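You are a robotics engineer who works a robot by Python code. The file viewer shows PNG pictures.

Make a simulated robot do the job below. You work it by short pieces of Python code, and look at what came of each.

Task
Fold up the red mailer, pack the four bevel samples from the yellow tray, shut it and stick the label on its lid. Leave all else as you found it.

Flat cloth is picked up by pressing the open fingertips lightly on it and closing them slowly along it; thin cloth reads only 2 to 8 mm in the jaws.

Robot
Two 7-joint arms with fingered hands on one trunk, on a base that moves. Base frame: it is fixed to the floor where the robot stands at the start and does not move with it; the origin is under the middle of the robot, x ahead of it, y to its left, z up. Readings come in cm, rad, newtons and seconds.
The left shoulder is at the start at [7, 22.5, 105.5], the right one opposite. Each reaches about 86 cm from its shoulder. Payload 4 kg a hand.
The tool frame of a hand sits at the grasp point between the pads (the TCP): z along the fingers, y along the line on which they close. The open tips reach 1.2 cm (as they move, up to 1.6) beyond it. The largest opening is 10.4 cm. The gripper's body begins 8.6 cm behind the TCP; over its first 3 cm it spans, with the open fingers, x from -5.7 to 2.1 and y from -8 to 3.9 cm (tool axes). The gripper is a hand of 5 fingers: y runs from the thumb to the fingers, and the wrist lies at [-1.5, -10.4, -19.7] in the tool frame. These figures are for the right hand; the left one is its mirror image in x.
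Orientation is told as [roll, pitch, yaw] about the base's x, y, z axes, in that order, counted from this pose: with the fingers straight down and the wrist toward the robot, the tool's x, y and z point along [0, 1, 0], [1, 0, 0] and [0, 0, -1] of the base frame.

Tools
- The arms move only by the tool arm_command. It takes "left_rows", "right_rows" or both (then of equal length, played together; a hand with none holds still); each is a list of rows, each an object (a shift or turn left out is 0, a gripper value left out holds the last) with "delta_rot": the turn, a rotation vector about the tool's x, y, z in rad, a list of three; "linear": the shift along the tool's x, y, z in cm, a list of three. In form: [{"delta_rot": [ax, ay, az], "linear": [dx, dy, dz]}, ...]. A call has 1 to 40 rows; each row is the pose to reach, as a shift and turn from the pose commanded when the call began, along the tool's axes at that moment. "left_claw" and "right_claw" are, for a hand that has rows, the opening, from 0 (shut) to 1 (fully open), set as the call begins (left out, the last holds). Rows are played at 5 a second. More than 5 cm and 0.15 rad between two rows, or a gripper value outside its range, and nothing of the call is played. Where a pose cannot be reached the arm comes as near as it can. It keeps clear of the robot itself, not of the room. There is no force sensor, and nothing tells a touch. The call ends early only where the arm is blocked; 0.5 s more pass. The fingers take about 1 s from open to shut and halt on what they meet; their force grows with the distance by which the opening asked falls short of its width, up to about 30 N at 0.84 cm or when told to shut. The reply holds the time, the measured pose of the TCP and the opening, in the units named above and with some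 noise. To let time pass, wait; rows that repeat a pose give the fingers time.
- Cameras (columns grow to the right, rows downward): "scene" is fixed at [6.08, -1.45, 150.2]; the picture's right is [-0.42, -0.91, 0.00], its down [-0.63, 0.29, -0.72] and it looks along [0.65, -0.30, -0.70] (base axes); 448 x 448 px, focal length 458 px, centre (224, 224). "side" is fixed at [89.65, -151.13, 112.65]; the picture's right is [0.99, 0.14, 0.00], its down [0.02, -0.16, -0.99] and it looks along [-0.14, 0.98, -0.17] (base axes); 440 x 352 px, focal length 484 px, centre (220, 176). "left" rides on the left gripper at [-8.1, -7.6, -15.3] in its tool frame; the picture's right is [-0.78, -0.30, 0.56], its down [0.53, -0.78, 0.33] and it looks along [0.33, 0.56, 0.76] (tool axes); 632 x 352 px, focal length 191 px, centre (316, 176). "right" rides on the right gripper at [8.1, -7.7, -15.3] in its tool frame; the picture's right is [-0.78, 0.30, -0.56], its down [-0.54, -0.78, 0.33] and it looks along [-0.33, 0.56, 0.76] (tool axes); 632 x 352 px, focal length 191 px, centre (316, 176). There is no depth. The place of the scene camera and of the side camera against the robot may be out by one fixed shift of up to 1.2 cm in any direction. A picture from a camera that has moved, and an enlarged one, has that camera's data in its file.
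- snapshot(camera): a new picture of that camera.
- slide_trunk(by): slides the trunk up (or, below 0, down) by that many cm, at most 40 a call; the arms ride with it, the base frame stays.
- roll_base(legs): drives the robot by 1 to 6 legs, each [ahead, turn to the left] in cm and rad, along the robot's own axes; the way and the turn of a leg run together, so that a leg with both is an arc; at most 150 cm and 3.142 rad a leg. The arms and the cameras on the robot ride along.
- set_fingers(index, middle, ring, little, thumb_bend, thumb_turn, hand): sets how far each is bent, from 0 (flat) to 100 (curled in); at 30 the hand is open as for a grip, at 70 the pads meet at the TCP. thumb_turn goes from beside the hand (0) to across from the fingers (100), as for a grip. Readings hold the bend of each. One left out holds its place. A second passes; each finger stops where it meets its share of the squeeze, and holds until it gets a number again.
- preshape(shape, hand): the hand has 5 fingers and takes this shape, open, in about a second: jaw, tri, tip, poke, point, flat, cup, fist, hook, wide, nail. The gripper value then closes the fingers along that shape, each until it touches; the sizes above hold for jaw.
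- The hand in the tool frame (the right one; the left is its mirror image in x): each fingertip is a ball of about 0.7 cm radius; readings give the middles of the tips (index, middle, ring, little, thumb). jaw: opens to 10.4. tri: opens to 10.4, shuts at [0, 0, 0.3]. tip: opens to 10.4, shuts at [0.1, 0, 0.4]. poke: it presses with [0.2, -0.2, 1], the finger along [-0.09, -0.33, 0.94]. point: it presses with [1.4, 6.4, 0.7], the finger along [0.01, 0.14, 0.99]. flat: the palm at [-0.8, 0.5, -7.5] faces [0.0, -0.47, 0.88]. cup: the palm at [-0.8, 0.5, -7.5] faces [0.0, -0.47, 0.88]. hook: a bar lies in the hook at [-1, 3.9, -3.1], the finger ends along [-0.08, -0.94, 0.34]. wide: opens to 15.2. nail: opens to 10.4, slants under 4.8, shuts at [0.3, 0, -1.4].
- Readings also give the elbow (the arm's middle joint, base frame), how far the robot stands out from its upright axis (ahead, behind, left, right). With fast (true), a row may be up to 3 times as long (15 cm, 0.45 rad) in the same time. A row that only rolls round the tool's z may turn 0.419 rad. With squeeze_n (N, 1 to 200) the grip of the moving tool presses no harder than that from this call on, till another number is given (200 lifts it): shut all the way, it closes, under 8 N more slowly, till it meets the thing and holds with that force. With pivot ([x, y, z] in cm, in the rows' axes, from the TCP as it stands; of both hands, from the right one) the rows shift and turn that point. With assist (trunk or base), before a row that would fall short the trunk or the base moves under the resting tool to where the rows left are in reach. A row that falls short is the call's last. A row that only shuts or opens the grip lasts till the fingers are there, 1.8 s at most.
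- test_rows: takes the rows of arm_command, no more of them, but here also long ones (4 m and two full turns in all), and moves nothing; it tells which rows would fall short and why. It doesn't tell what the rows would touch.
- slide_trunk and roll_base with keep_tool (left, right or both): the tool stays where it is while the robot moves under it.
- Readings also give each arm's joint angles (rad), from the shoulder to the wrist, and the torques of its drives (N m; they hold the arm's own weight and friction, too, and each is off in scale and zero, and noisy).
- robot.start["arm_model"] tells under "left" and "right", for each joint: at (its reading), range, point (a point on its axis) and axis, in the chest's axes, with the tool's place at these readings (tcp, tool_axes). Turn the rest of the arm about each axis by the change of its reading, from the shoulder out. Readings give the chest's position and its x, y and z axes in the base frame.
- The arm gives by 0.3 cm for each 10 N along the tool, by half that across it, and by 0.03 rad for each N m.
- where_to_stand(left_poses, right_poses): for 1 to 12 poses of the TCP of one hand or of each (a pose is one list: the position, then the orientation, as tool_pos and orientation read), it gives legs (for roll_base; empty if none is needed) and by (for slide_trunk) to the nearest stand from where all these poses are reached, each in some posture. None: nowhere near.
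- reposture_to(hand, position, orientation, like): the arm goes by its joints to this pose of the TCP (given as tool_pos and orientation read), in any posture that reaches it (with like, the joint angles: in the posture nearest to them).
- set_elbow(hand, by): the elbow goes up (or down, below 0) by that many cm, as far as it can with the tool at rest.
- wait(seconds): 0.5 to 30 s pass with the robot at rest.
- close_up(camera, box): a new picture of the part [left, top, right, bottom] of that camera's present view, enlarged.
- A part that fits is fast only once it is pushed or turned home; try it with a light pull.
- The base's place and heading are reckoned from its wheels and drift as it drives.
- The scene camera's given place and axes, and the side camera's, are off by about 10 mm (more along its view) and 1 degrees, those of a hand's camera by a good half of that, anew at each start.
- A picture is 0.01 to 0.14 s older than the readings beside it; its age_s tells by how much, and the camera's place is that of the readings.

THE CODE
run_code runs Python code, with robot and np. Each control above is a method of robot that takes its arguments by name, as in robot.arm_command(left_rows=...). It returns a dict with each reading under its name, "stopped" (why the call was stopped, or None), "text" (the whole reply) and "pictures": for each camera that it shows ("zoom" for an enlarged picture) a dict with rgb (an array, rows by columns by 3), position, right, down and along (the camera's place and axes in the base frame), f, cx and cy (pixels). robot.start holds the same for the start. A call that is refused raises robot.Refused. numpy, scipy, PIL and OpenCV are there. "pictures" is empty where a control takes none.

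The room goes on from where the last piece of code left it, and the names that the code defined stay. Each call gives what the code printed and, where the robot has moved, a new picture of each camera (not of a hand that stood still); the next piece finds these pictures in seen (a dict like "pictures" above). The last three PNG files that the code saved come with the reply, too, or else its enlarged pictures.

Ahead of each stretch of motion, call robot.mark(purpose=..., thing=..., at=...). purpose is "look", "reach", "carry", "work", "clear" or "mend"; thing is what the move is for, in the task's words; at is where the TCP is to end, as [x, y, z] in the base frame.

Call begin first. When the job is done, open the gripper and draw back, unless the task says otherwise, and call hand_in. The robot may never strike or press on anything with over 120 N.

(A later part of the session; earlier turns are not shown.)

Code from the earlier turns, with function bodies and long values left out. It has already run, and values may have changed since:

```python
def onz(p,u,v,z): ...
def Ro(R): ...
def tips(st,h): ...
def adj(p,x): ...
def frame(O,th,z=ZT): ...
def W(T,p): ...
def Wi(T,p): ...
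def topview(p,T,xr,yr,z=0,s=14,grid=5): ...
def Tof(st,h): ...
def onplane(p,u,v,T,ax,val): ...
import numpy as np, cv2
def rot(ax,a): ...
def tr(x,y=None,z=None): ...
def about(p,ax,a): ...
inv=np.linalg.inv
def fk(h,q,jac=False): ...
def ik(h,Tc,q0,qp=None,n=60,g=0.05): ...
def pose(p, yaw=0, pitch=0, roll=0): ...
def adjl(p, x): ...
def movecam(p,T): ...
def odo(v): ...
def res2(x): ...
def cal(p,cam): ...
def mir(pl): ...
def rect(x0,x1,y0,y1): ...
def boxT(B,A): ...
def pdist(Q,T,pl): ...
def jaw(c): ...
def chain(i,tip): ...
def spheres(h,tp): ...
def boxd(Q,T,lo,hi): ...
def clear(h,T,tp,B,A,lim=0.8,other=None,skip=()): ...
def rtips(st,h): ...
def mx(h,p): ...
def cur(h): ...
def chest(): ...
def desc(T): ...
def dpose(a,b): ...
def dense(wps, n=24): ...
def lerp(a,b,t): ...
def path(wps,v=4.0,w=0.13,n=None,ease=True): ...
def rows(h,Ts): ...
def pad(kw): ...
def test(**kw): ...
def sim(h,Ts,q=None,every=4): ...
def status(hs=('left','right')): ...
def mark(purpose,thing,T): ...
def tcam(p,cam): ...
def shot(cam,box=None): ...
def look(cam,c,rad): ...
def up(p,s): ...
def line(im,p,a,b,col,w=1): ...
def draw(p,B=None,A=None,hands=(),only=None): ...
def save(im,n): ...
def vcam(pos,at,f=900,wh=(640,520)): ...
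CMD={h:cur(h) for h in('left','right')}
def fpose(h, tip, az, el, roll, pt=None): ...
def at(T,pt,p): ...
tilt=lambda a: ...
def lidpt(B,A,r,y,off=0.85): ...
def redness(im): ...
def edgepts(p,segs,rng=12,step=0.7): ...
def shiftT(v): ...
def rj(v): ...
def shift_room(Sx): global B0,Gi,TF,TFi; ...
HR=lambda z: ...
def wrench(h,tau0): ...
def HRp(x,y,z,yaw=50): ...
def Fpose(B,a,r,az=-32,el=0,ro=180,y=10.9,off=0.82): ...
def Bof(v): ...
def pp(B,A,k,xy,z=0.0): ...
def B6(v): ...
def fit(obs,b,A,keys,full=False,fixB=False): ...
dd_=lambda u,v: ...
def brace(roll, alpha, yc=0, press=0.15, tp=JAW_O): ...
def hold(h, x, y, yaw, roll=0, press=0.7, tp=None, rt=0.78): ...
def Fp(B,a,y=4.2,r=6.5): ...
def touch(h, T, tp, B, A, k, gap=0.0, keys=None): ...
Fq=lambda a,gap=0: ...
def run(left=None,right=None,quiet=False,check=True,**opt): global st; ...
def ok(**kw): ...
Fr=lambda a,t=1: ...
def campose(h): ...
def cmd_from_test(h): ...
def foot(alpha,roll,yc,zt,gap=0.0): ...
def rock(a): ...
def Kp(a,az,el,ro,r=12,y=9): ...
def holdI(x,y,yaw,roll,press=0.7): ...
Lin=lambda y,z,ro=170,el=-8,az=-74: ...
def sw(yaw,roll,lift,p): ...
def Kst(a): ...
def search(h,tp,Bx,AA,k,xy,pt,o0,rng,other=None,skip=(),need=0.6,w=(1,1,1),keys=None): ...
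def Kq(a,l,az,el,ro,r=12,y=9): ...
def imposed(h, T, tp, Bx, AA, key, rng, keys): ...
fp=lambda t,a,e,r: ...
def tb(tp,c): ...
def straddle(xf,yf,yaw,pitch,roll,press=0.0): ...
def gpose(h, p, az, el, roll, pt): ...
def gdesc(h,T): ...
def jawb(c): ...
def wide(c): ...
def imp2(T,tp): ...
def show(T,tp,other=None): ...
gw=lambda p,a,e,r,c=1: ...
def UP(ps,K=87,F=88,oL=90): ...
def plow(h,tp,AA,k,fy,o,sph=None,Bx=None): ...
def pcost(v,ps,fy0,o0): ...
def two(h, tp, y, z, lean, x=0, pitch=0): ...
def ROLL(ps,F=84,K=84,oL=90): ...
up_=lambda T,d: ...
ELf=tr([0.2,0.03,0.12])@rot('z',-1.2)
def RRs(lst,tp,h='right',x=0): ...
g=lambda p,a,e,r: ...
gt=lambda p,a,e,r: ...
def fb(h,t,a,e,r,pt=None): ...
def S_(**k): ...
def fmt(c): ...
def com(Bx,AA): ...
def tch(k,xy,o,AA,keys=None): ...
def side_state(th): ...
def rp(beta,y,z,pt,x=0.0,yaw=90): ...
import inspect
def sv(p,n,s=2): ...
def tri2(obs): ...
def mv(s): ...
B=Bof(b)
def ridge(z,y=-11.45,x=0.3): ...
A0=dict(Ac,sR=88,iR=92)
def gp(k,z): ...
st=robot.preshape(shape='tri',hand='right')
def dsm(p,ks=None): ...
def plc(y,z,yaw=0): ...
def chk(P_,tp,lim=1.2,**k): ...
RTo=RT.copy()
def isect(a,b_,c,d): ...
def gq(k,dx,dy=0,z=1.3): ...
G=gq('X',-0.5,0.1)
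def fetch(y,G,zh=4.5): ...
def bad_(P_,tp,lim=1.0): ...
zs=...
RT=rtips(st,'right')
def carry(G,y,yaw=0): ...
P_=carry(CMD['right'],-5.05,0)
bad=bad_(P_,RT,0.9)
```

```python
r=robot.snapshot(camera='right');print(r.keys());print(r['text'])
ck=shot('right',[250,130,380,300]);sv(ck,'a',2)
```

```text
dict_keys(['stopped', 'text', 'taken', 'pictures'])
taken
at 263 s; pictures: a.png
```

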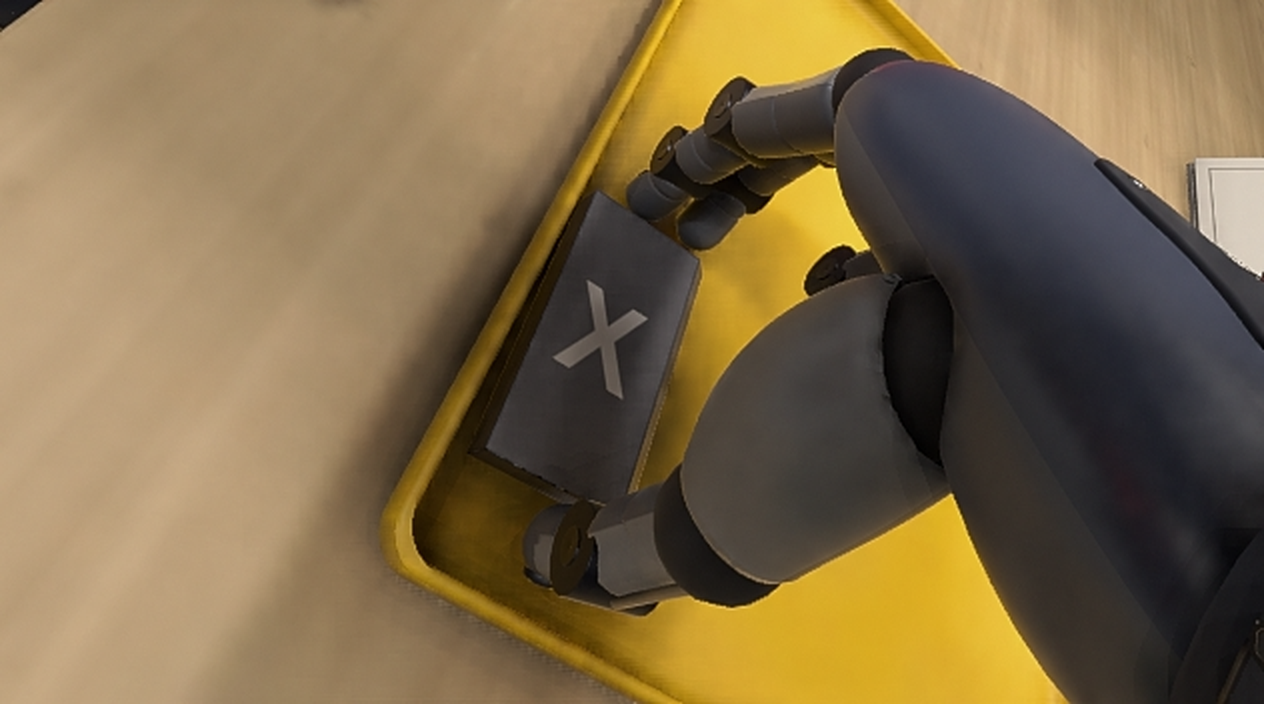

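```python
T=tr([0,0,0.15])@CMD['right']
mark('reach','bevel sample X',T)
run(right=[T,T,T],right_claw=0.0,squeeze_n=16)
RT=rtips(st,'right')
ck=shot('right',[250,130,380,300]);sv(ck,'a',2)
```

```text
t 263.8
right ([13.91, -47.34, 1.46], [93.2, 0.1, -0.2]) err [ 0.06 -0.04  0.01] [ 0.1 -0.2  0.2] open 6.53 [46.0, 46.0, 98.0, 99.0, 44.0, 99.0] 
   q [1.037, 0.97, -1.014, 0.778, 1.911, -1.632, -1.885] tau [13.96, 8.21, 4.12, 2.57, 0.61, -0.05, 0.01] elb [-13. -49.  26.] 
   tips [[12.87, -43.49, 1.09], [14.65, -43.35, 1.2], [16.41, -47.81, 7.34], [17.5, -47.93, 8.13], [14.07, -51.46, 1.11]]
at 264 s; pictures: scene, right, side, a.png
```

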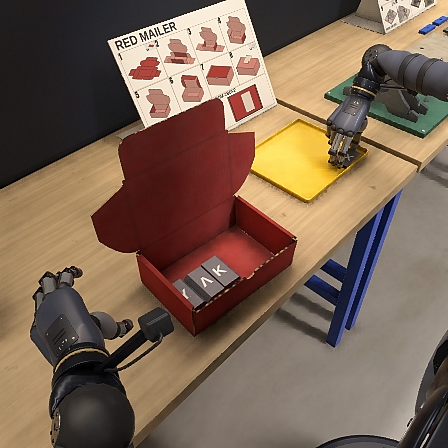

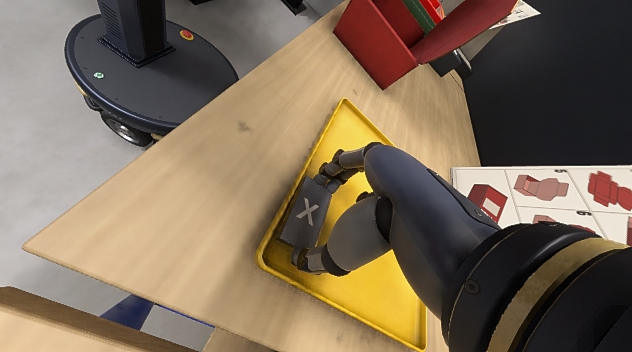

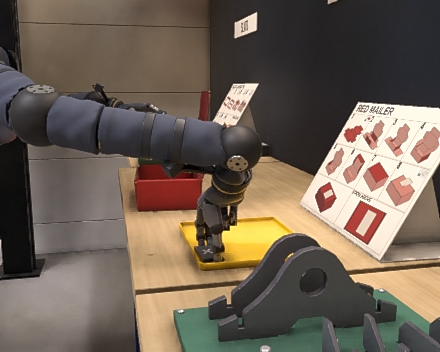

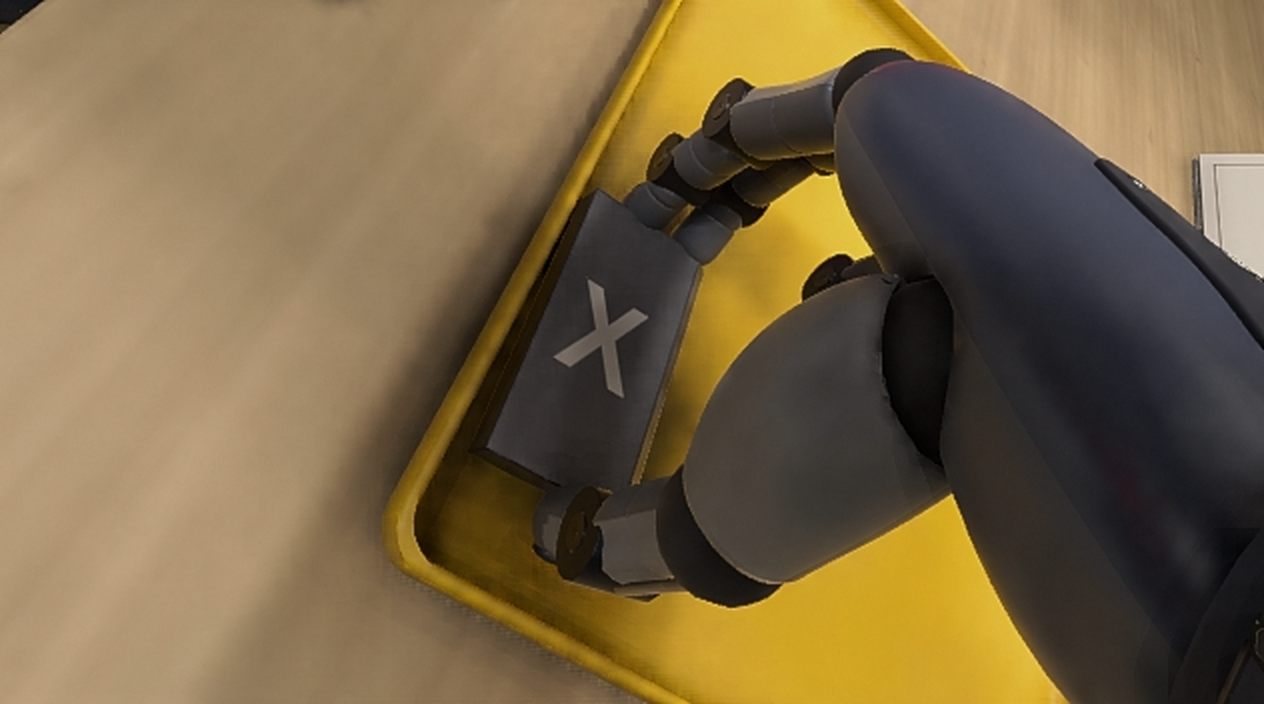

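```python
P_=carry(CMD['right'],-4.85,0)
mark('carry','bevel sample X into the red mailer',P_[-1]);run(right=P_)
zs=up(look('scene',[12,0,6],18),2);save(draw(zs,B,A0,only=['F','K','oL','oR']),'b.png')
```

```text
t 267.9
right ([10.91, -4.93, 1.54], [-5.1, 0.2, 0.1]) err [-0.13 -0.03  0.29] [ 0.1 -0.2  0.2] open 6.47 [46.0, 46.0, 100.0, 100.0, 44.0, 100.0] 
   q [0.953, 0.476, -1.34, 1.95, 0.393, -1.618, 1.429] tau [14.43, 1.39, 6.3, 4.4, -0.51, 0.1, -0.06] elb [ -6. -36.  18.] 
   tips [[14.75, -4.51, 1.17], [14.64, -6.17, 1.2], [10.25, -7.41, 8.0], [10.06, -8.52, 8.48], [6.81, -4.49, 1.18]]
at 268 s; pictures: scene, right, side, b.png
```

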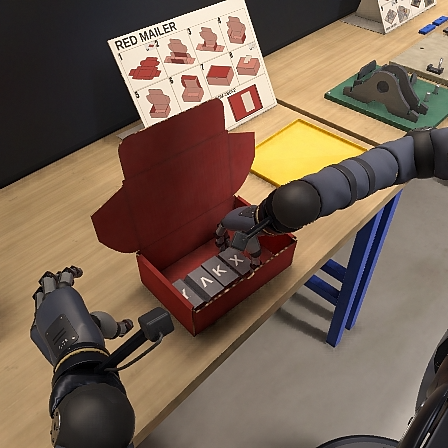

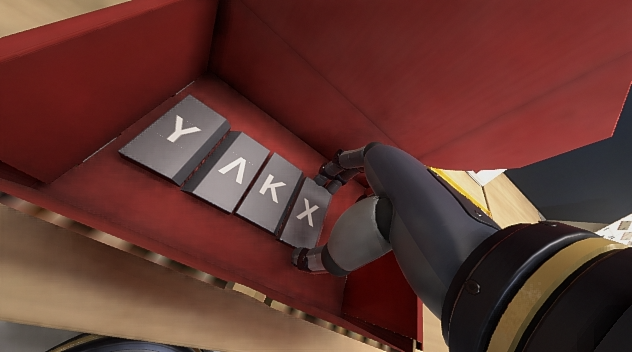

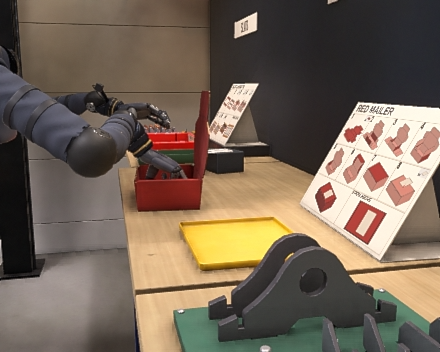

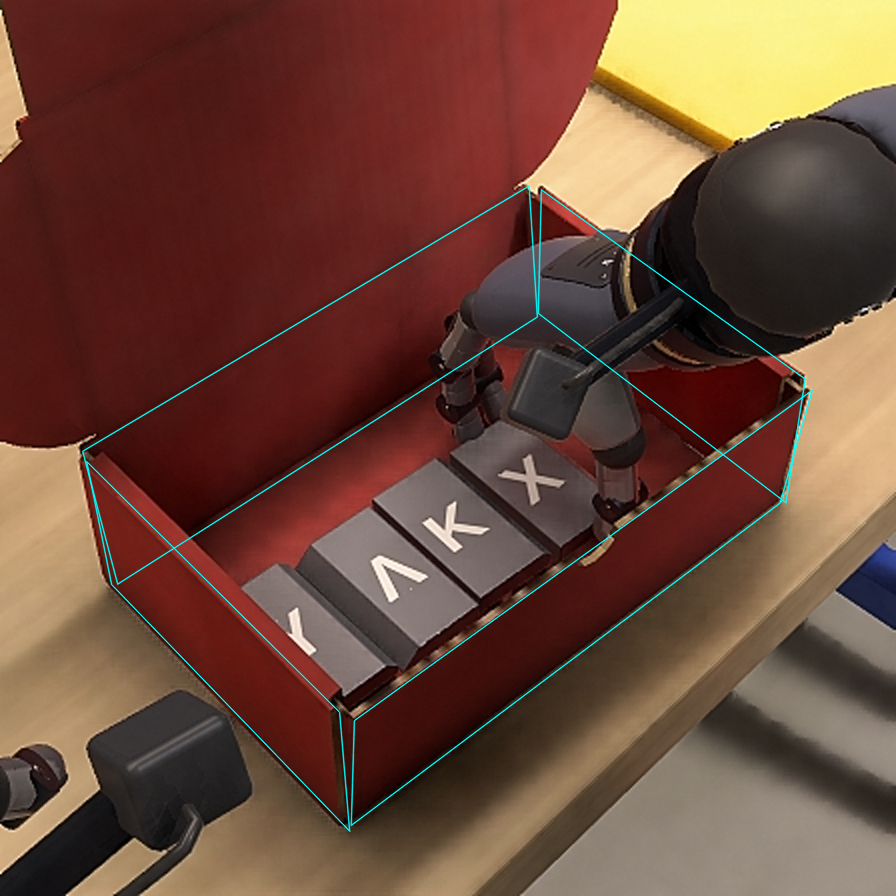

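```python
My=np.diag([1,-1,1,1.]);Mx=np.diag([-1,1,1,1.])
def mirL(T): return B@My@inv(B)@T@Mx
def tri_(c):
    t=np.array([[0.89,0.72,0.35],[-0.89,0.72,0.38],[-2.5,-0.8,-5.6],[-3.7,-1.0,-6.1],[0,-0.75,0.25]]);t[:2,1]+=5.2*c;t[4,1]-=5.2*c;return t
def pinch(key,XY,gam,lead,AA,axis=None):
    # right hand, thumb on the inner face; gam: hand comes from -Y (0) ... +X (90) of the flat blank
    g=np.radians(gam);z=np.array([-np.sin(g),np.cos(g),0]);y=np.array([0,0,-1.]);T=np.eye(4);T[:3,:3]=np.array([np.cross(y,z),y,z]).T
    Rl=rot('y',-lead) if key=='tuck' else rot('x',-lead)
    return boxT(B,AA)[key]@tr([XY[0],XY[1],0])@Rl@T@tr([0,0,-0.32])
A0['F']=87.5
Rpin=B@pose([-0.45,-4.85,0.5],0,0,0);RTp=tri_(0.85)
print(fmt(clear('right',up_(Rpin,[0,0,0.75]),RTp,B,A0,2)))
print(W(inv(B)@boxT(B,dict(A0,tuck=90))['tuck'],[[37.2,0,0],[30.2,0,0],[33,0,1]]).round(2),W(inv(B)@boxT(B,dict(A0,dR=90))['dR'],[[25,-17.6,0],[25,-15,1]]).round(2))
oR_=('right',up_(Rpin,[0,0,0.75]),RTp)
seqT=[(0,0),(0,25),(15,32),(40,32),(65,28),(80,15),(95,3)]
PT=[]
for th_,ld in seqT:
    AA=dict(A0,tuck=th_);T=mirL(pinch('tuck',(30.2+2.7,-7.3),50,ld,AA));PT.append(T)
    print(th_,ld,desc(T),gdesc('left',T),fmt(clear('left',T,tri_(0),B,AA,2.5,other=oR_)))
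sim('left',path([CMD['left']]+PT),every=3)
```

```text
{'base': ('middle2', -0.05), 'F': ('thumb1', 1.0), 'K': ('middle1', 1.3), 'eKR': ('little0', 1.76), 'oR': ('palm', 1.54), 'sR': ('palm', 1.1), 'iR': ('palm', 1.1), 'table': ('middle2', 0.15)}
[[ 3.   -0.   23.27]
 [ 9.96 -0.   22.53]
 [ 7.07 -0.   21.83]] [[  2.85 -11.    18.06]
 [  5.43 -10.    17.78]]
0 0 ([22.72, 6.42, 25.46], [-5.3, -6.1, -40.0]) [-97.2 -49.6   9.4] {'lid': ('middle2', 1.38), 'tuck': ('thumb2', -0.15)}
0 25 ([22.62, 6.43, 25.45], [-5.3, 18.9, -40.0]) [-68.9 -46.4 -28.1] {'lid': ('thumb2', 1.63), 'tuck': ('index0', -0.82)}
15 32 ([21.84, 6.51, 25.38], [-5.3, 40.9, -40.0]) [-52.  -35.4 -53.4] {'lid': ('thumb2', 1.54), 'tuck': ('index1', -0.87)}
40 32 ([20.69, 6.61, 24.87], [-5.3, 65.9, -40.0]) [-42.6 -18.2 -74. ] {'lid': ('thumb2', 1.54), 'tuck': ('index1', -0.87)}
65 28 ([19.87, 6.69, 23.94], [-5.3, 86.9, -40.0]) [-40.   -2.4 -88. ] {'lid': ('thumb2', 1.59), 'tuck': ('index1', -0.91)}
80 15 ([19.59, 6.72, 23.28], [-5.3, 88.9, -40.0]) [-40.   -0.8 -89.3] {'lid': ('middle2', 1.62), 'tuck': ('index2', -0.27)}
95 3 ([19.48, 6.73, 22.57], [174.7, 88.1, 140.0]) [-40.    1.5 -91.2] {'lid': ('middle2', 1.43), 'tuck': ('thumb2', -0.15)}
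0 [ 0.19  1.19 -0.29  2.23  0.8  -0.59  1.13] 0.0 elb [-29.  53.  23.] wr [-4. 34. 27.]
3 [ 0.86  0.83 -0.63  1.94  1.12 -1.12  1.01] 0.0 elb [-15.  46.  21.] wr [ 6. 28. 35.]
6 [ 1.13  0.52 -0.74  1.59  1.2  -1.27  0.93] 0.0 elb [-6. 38. 24.] wr [15. 21. 40.]
9 [ 0.95  0.61 -0.7   1.82  0.96 -0.96  0.89] 0.0 elb [-10.  40.  21.] wr [10. 22. 36.]
12 [ 0.73  0.64 -0.65  1.94  0.68 -0.6   0.83] 0.0 elb [-14.  41.  16.] wr [ 6. 22. 30.]
15 [ 0.52  0.6  -0.58  1.93  0.42 -0.18  0.72] 0.0 elb [-18.  40.  12.] wr [ 5. 22. 23.]
18 [ 0.42  0.52 -0.57  1.77  0.26  0.31  0.57] 0.0 elb [-20.  38.   9.] wr [ 6. 22. 16.]
20 [ 0.39  0.47 -0.58  1.65  0.19  0.57  0.5 ] 0.0 elb [-20.  36.   8.] wr [ 7. 22. 12.]
at 268 s; pictures: none, as the robot has not moved
```

```python
def tk_(th_,ld,u=2.7,y=7.3,gam=50): return mirL(pinch('tuck',(30.2+u,-y),gam,ld,dict(A0,tuck=th_)))
Tg=tk_(0,0)
Lw=path([CMD['left'],pose([15,22.5,27],2,10,-40),Tg@tr([0,0,-8.5]),Tg@tr([0,0,-4]),Tg])
for T in Lw:print(desc(T),fmt(clear('left',T,tri_(0.5),B,A0,2.0,other=oR_)))
print(robot.test_rows(left_rows=rows('left',Lw))['text'].split('\n')[0])
```

```text
([11.46, 24.04, 18.75], [7.4, 21.9, -39.4]) {}
([12.32, 23.79, 21.67], [5.7, 18.3, -39.6]) {}
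([13.66, 23.19, 24.95], [3.7, 13.8, -39.9]) {}
([15.69, 22.07, 27.66], [1.3, 8.4, -40.0]) {}
([18.17, 20.06, 29.31], [-0.9, 3.5, -40.0]) {}
([20.55, 17.66, 30.52], [-2.8, -0.6, -39.9]) {}
([22.69, 14.93, 31.45], [-4.4, -4.1, -40.0]) {}
([23.91, 11.65, 31.91], [-5.3, -6.1, -40.0]) {}
([23.41, 9.45, 29.19], [-5.3, -6.1, -40.0]) {}
([22.98, 7.56, 26.83], [-5.3, -6.1, -40.0]) {'tuck': ('ring1', 1.55)}
([22.72, 6.42, 25.46], [-5.3, -6.1, -40.0]) {'tuck': ('ring1', 0.37)}
every row is in reach
at 268 s; pictures: scene, side
```

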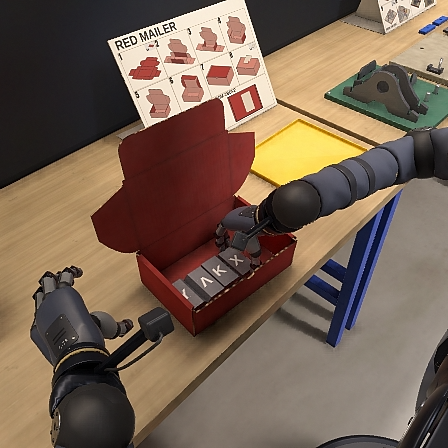

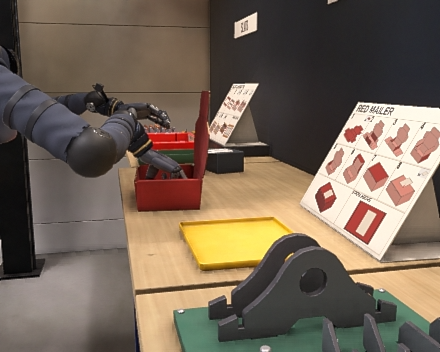

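```python
def tk_(th_,ld,u=2.8,y=8.2,gam=50): return mirL(pinch('tuck',(30.2+u,-y),gam,ld,dict(A0,tuck=th_)))
Tg=tk_(0,0);Tpre=Tg@tr([0,0,-8.0])
Lw=path([CMD['left'],pose([15,22.5,27],2,10,-40),Tpre])
mark('reach','red mailer: tuck flap',Tg)
R_=CMD['right'];Rw=[R_,R_,lerp(R_,Rpin,0.4),lerp(R_,Rpin,0.8),Rpin]
run(left=Lw,right=Rw,right_claw=0.85)
st=robot.preshape(shape='tri',hand='left')
Lw=path([Tpre,Tg],n=4)
print(fmt(clear('left',Tg,tri_(0.5),B,A0,2.0,other=oR_)))
run(left=Lw,left_claw=0.35)
zs=up(look('scene',[20,6,24],10),2);save(draw(zs,B,A0,only=['tuck','lid','dL']),'a.png')
zd=up(look('side',[20,6,24],12),2);save(draw(zd,B,A0,only=['tuck','lid']),'b.png')
```

```text
t 269.9
left ([23.31, 12.79, 31.97], [-5.4, -4.8, -40.0]) err [-0.63  0.41  0.31] [-0.2 -1.3 -0.1] open 8.22 [38.0, 38.0, 38.0, 38.0, 39.0, 98.0] 
   q [1.274, 0.597, -0.691, 1.473, 1.363, -1.388, 0.833] tau [16.38, 1.63, 5.46, 2.72, 0.06, 1.07, -0.03] elb [-6. 40. 29.] 
   tips [[28.12, 11.64, 31.7], [28.2, 13.01, 30.52], [28.21, 14.47, 29.78], [28.54, 16.59, 29.93], [18.34, 13.07, 32.11]]
right ([10.89, -4.85, 1.24], [-5.2, 1.1, 0.2]) err [-0.01  0.03  0.74] [ 0.1 -1.1  0.1] open 9.09 [38.0, 35.0, 96.0, 97.0, 34.0, 98.0] 
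   q [0.946, 0.475, -1.347, 1.951, 0.367, -1.616, 1.438] tau [10.17, 2.47, 2.76, 1.69, 0.73, 0.15, -0.11] elb [ -7. -36.  18.] 
   tips [[15.67, -4.5, 0.82], [16.06, -6.26, 1.05], [9.84, -7.34, 6.91], [9.68, -8.31, 7.45], [5.65, -4.43, 0.89]]
{'tuck': ('ring1', 1.25)}
t 272.6
left ([22.45, 7.58, 26.03], [-5.2, -4.8, -40.2]) err [-0.37  0.26  0.47] [-0.3 -1.3  0.1] open 3.59 [56.0, 56.0, 95.0, 96.0, 56.0, 100.0] 
   q [1.154, 0.552, -0.749, 1.583, 1.243, -1.281, 0.932] tau [16.99, 1.2, 5.79, 2.54, 0.06, 0.9, -0.08] elb [-6. 39. 25.] 
   tips [[24.86, 6.47, 26.08], [24.94, 7.74, 24.98], [22.46, 13.07, 28.62], [22.45, 14.4, 28.4], [19.85, 7.62, 26.02]]
at 273 s; pictures: scene, right, left, side, a.png, b.png
```

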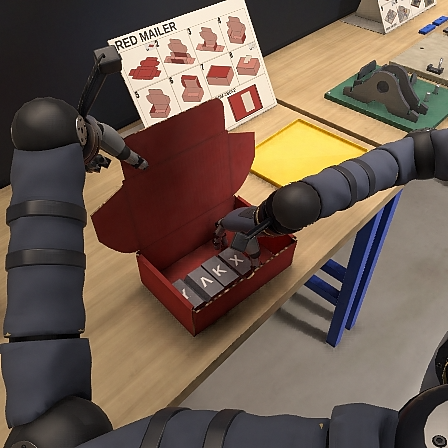

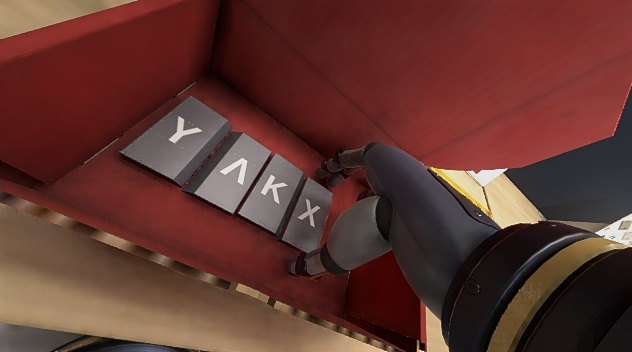

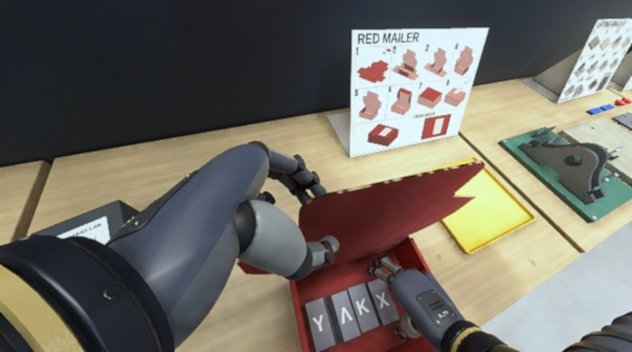

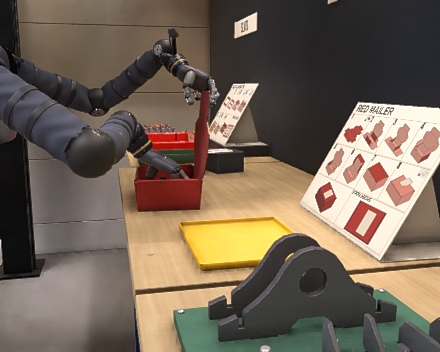

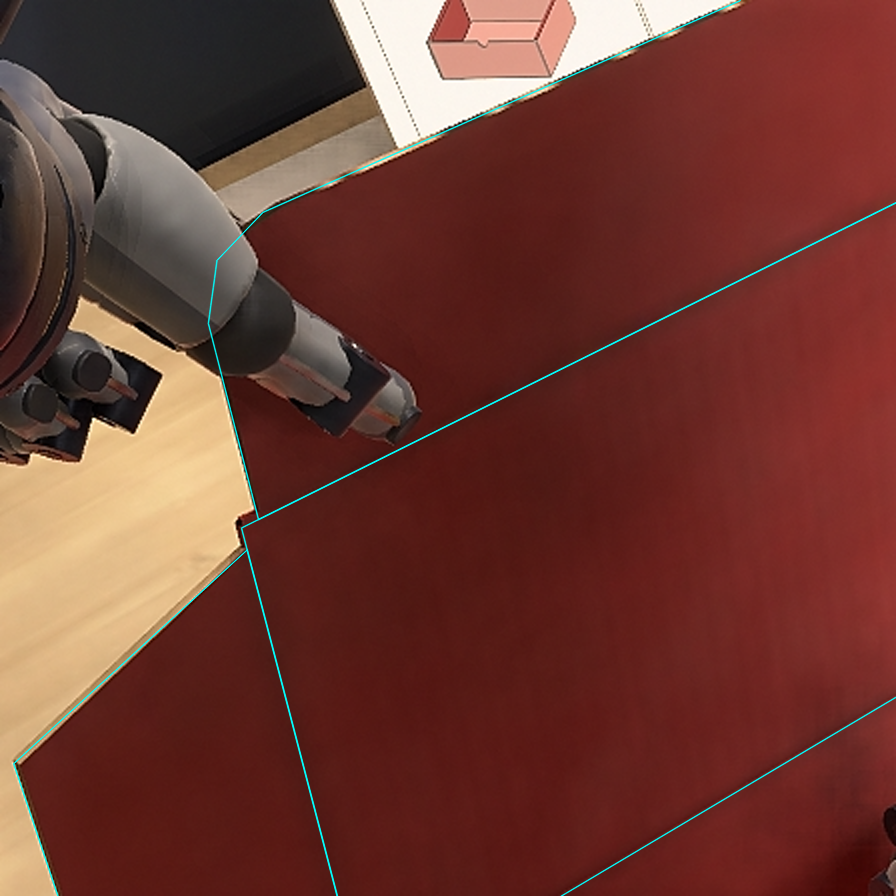

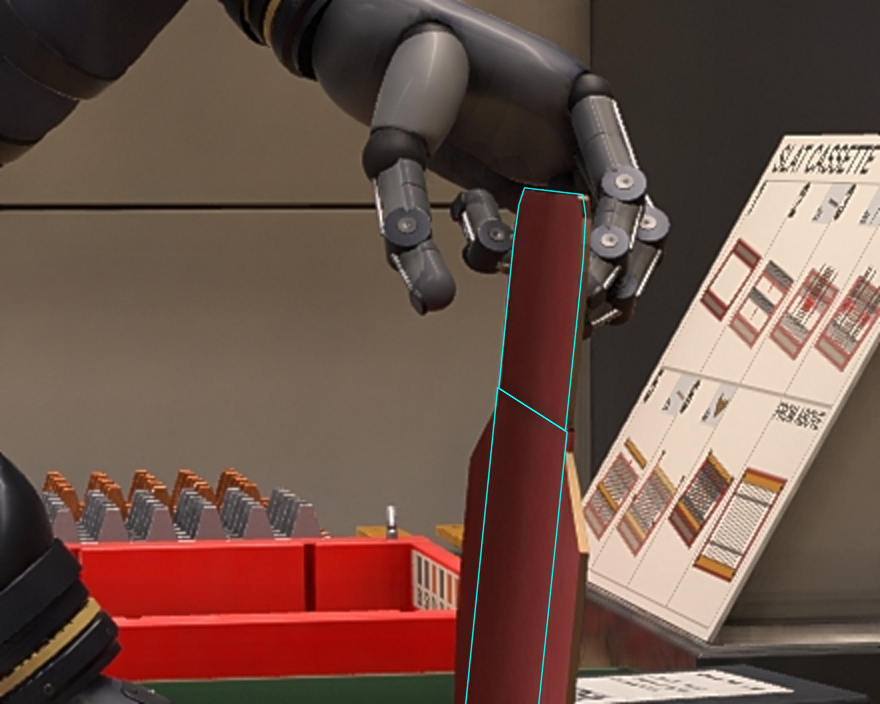

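```python
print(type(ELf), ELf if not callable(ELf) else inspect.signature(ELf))
eL=cur('left')[:3,3]-CMD['left'][:3,3];print(eL)
cp=lambda T:tr(-eL*0.9)@T
Lw=[cp(Tg)]*3+path([cp(tk_(a,l)) for a,l in [(0,0),(2,12),(12,21),(28,22),(45,20)]])
mark('work','red mailer: fold the tuck flap in',Lw[-1])
run(left=Lw,left_claw=0.0,squeeze_n=25)
zs=up(look('scene',[18,4,22],12),2);save(draw(zs,B,dict(A0,tuck=45),only=['tuck','lid','dL']),'a.png')
zd=up(look('side',[18,0,18],16),2);save(draw(zd,B,dict(A0,tuck=45),only=['tuck','lid','oR']),'b.png')
```

```text
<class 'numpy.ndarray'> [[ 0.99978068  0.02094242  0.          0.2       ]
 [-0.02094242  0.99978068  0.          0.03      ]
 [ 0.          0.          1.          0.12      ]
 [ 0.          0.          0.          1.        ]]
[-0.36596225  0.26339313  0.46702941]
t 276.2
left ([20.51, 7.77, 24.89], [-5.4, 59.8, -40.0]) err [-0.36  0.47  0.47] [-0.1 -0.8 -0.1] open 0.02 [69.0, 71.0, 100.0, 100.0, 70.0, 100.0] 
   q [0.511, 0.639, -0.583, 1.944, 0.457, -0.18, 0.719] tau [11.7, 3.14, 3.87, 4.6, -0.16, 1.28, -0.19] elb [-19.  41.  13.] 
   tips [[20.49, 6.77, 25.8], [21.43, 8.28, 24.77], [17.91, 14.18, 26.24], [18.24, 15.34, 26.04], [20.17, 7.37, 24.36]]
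at 276 s; pictures: scene, left, side, a.png, b.png
```

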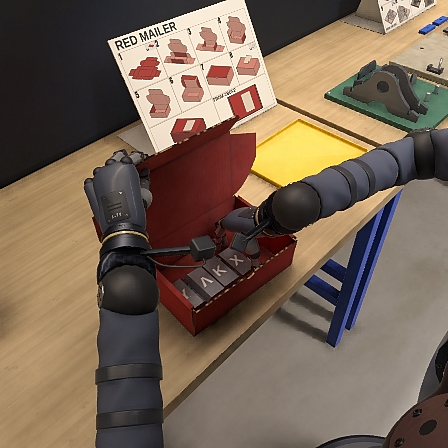

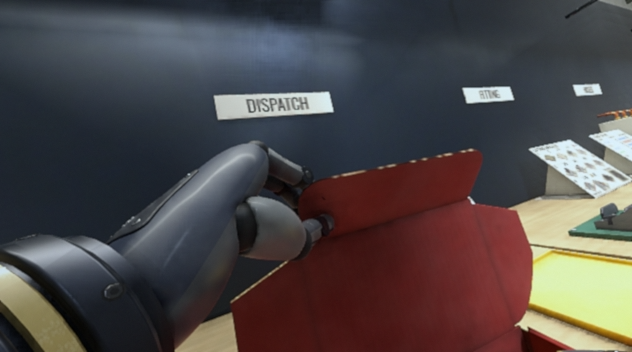

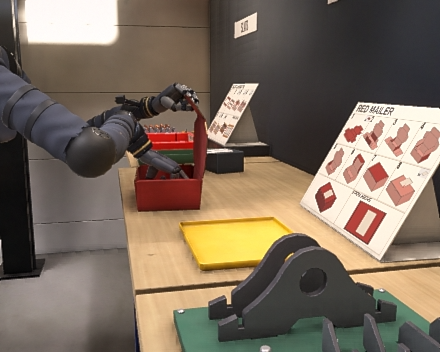

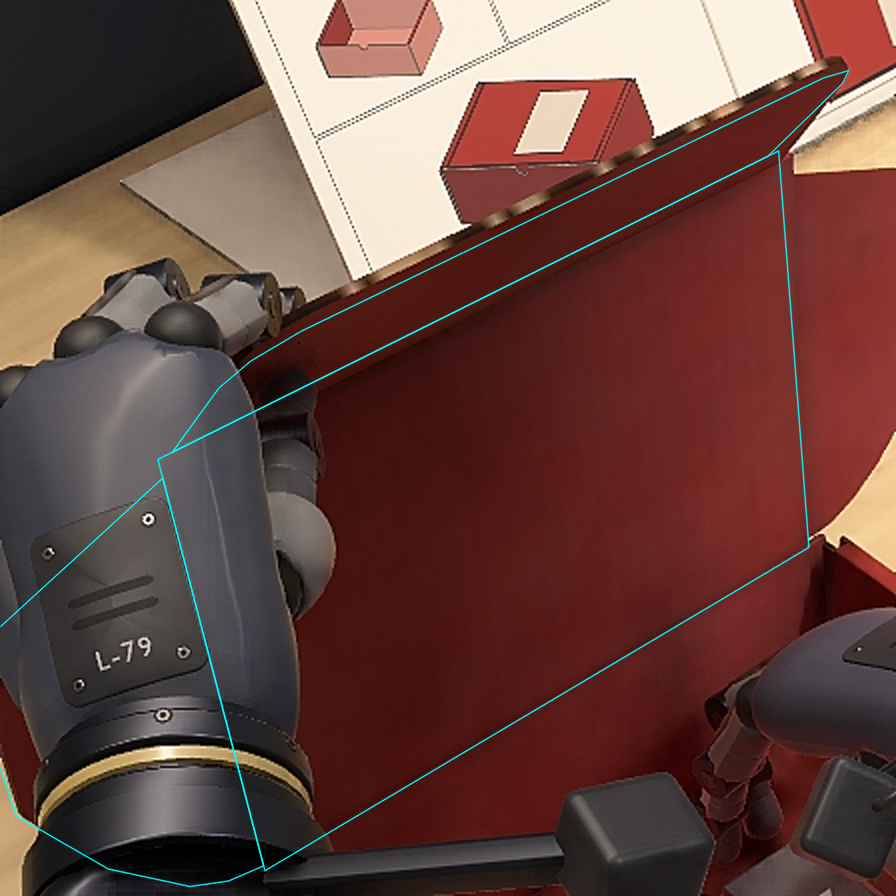

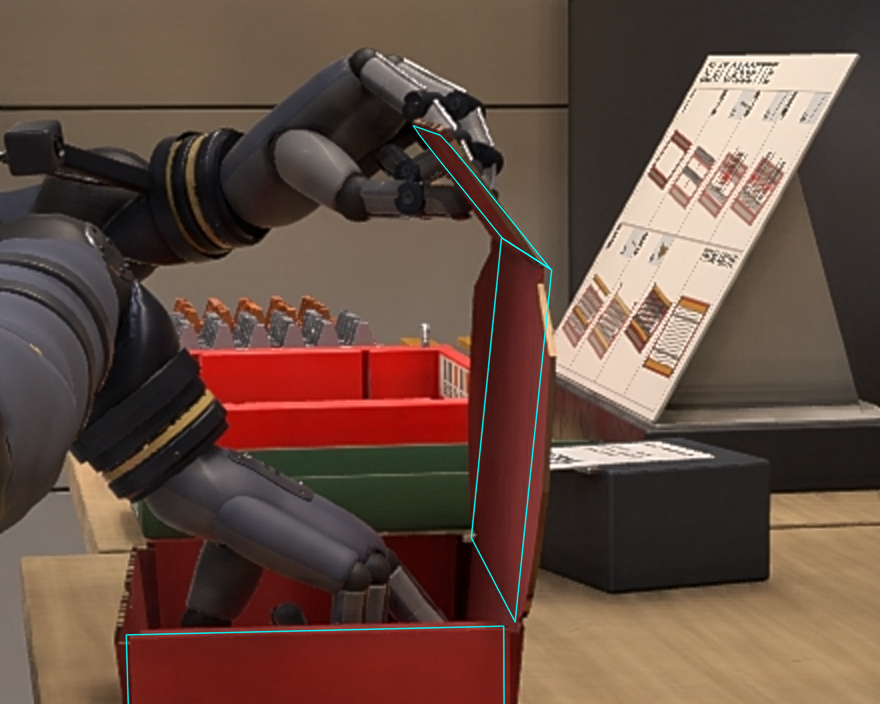

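```python
eL=cur('left')[:3,3]-CMD['left'][:3,3]
Lw=path([CMD['left']]+[cp(tk_(a,l)) for a,l in [(65,19),(83,15),(100,8)]])
for T,a in ((Lw[-1],100),):print(fmt(clear('left',T,tri_(0),B,dict(A0,tuck=a),3,other=oR_)))
mark('work','red mailer: fold the tuck flap in',Lw[-1])
run(left=Lw)
zs=up(look('scene',[18,4,20],14),2);save(draw(zs,B,dict(A0,tuck=100),only=['tuck','lid','dL']),'a.png')
zd=up(look('side',[16,0,16],16),2);save(draw(zd,B,dict(A0,tuck=100),only=['tuck','lid','oR']),'b.png')
```

```text
{'F': ('cam', 0.22), 'lid': ('middle2', 1.17), 'tuck': ('index2', -0.63), 'eFL': ('cam', 0.46), 'dL': ('middle2', 2.47), 'oL': ('cam', 0.21), 'sL': ('cam', 0.36), 'iL': ('cam', 0.38)}
t 278.4
left ([19.38, 7.67, 22.6], [171.9, 76.7, 142.8]) err [-0.42  0.46  0.73] [-0.8 -1.3  0. ] open 0.02 [69.0, 71.0, 100.0, 100.0, 70.0, 100.0] 
   q [0.433, 0.428, -0.586, 1.482, 0.161, 0.855, 0.429] tau [9.11, 1.27, 0.12, 3.68, -0.94, -0.39, 0.07] elb [-19.  35.   9.] 
   tips [[18.71, 6.66, 23.28], [20.15, 7.88, 23.15], [16.71, 14.07, 21.32], [17.12, 15.22, 21.3], [19.51, 7.33, 22.06]]
at 278 s; pictures: scene, left, side, a.png, b.png
```

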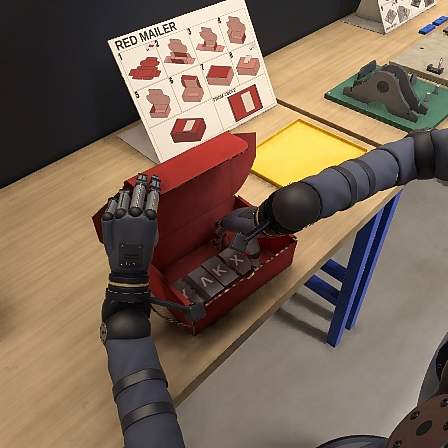

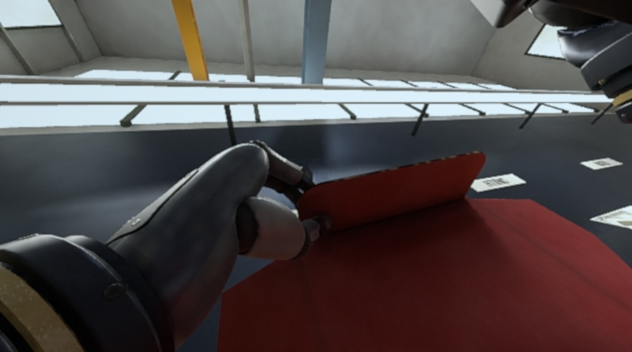

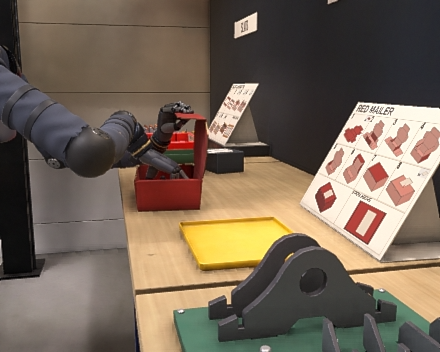

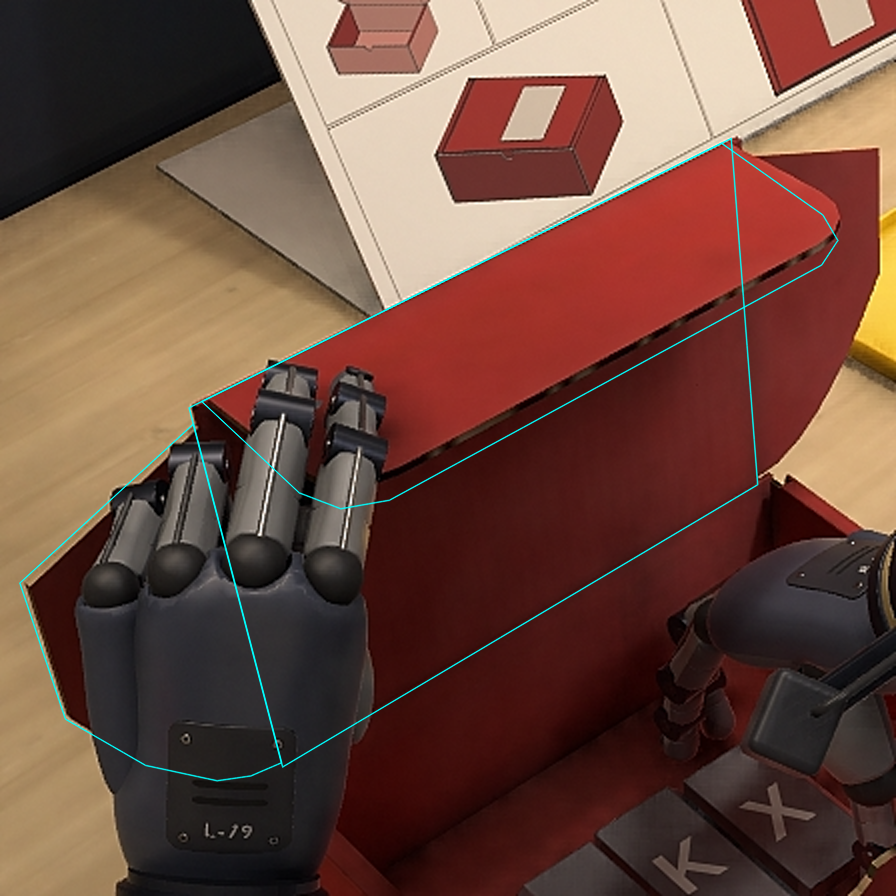

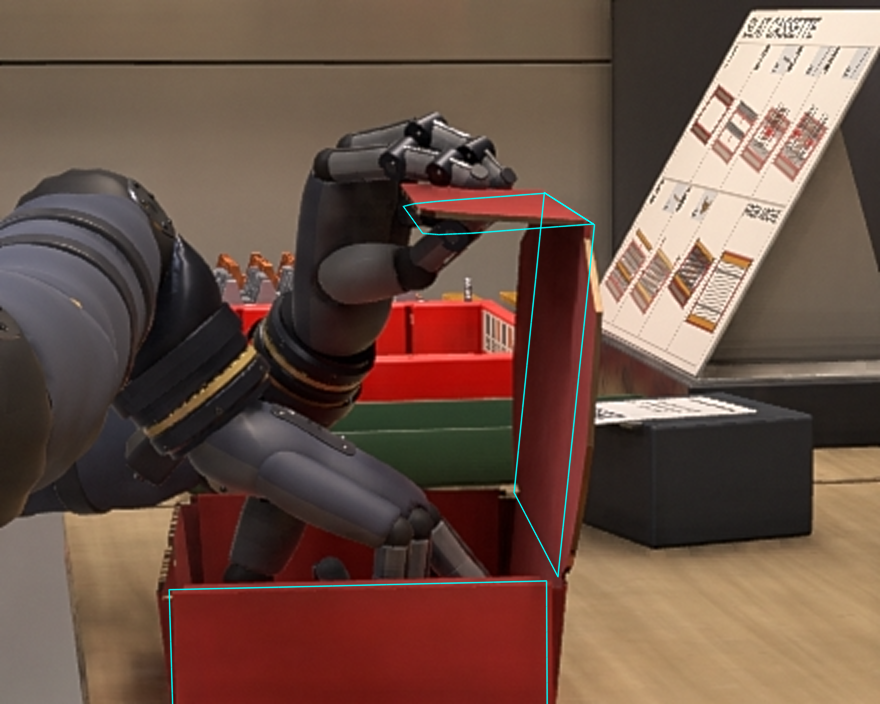

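```python
A1=dict(A0,tuck=48)
def Af(th_,ph): return dict(A1,dL=th_,dR=th_,lid=ph+5.5)   # ph: lid from the vertical
def dp_(th_,ph,gam,lag,lead=0,s=11.2,w=4.2):
    # right-hand pinch on the dust flap; lag: lean outward about the tool's x
    g=np.radians(gam);z=np.array([-np.sin(g),np.cos(g),0]);y=np.array([0,0,-1.]);T=np.eye(4);T[:3,:3]=np.array([np.cross(y,z),y,z]).T
    return boxT(B,Af(th_,ph))['dR']@tr([15.3+s,-11-w,0])@rot('x',-lead)@T@rot('x',lag)@tr([0,0,-0.32])
T=dp_(100,0,55,30);print(desc(inv(B)@T),W(inv(B)@T,[-1.5,-10.4,-19.7]).round(1))
def cl_(T,AA,tp,lim=1.6):
    c=clear('right',T,tp,B,AA,lim,other=('left',mirL(T),tp));return c
for gam in (45,55,65):
  for lag in (25,35):
    print('--',gam,lag)
    for th_,ph in ((100,-5),(100,25),(98,45),(87,45)):
        T=dp_(th_,ph,gam,lag);print(th_,ph,fmt(cl_(T,Af(th_,ph),tri_(0))))
```

```text
([4.06, -10.4, 19.14], [-81.7, -24.2, 39.0]) [-9.9 -8.8 36.5]
-- 45 25
100 -5 {'dR': ('thumb2', -0.25)}
100 25 {'dR': ('thumb2', -0.25)}
98 45 {'F': ('little2', 0.46), 'eFR': ('little1', 0.31), 'dR': ('thumb2', -0.25), 'oR': ('little0', -0.06), 'sR': ('little0', -0.06), 'iR': ('little1', 0.13)}
87 45 {'F': ('little1', 1.03), 'eFR': ('little1', 1.16), 'dR': ('thumb2', -0.25), 'oR': ('little1', 0.79), 'sR': ('little1', 0.79), 'iR': ('little1', 1.09)}
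-- 45 35
100 -5 {'dR': ('thumb2', -0.42)}
100 25 {'dR': ('thumb2', -0.42)}
98 45 {'F': ('little2', 0.36), 'eFR': ('little1', 0.53), 'dR': ('thumb2', -0.42), 'oR': ('little1', 0.14), 'sR': ('little1', 0.14), 'iR': ('little1', 0.36)}
87 45 {'dR': ('thumb2', -0.42), 'oR': ('little1', 1.32), 'sR': ('little1', 1.32)}
-- 55 25
100 -5 {'dR': ('thumb2', -0.25)}
100 25 {'dR': ('thumb2', -0.25)}
98 45 {'F': ('little0', 0.83), 'eFR': ('little0', 0.95), 'dR': ('thumb2', -0.25), 'oR': ('little0', 0.57), 'sR': ('little0', 0.57), 'iR': ('little1', 0.81)}
87 45 {'dR': ('thumb2', -0.25)}
-- 55 35
100 -5 {'dR': ('thumb2', -0.42)}
100 25 {'dR': ('thumb2', -0.42)}
98 45 {'F': ('little1', 1.11), 'eFR': ('little1', 1.14), 'dR': ('thumb2', -0.42), 'oR': ('little1', 0.75), 'sR': ('little1', 0.75), 'iR': ('little1', 1.04)}
87 45 {'dR': ('thumb2', -0.42)}
-- 65 25
100 -5 {'tuck': ('thumb0', 0.93), 'dR': ('thumb2', -0.25)}
100 25 {'tuck': ('thumb0', 0.93), 'dR': ('thumb2', -0.25)}
98 45 {'F': ('little0', 1.49), 'tuck': ('thumb0', 1.0), 'dR': ('thumb2', -0.25), 'oR': ('little0', 1.35), 'sR': ('little0', 1.36), 'iR': ('little0', 1.54)}
87 45 {'tuck': ('thumb0', 1.52), 'dR': ('thumb2', -0.25)}
-- 65 35
100 -5 {'tuck': ('thumb0', 1.52), 'dR': ('thumb2', -0.42)}
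100 25 {'tuck': ('thumb0', 1.52), 'dR': ('thumb2', -0.42)}
98 45 {'dR': ('thumb2', -0.42), 'oR': ('little0', 1.36), 'sR': ('little0', 1.36)}
87 45 {'dR': ('thumb2', -0.42)}
at 278 s; pictures: none, as the robot has not moved
```

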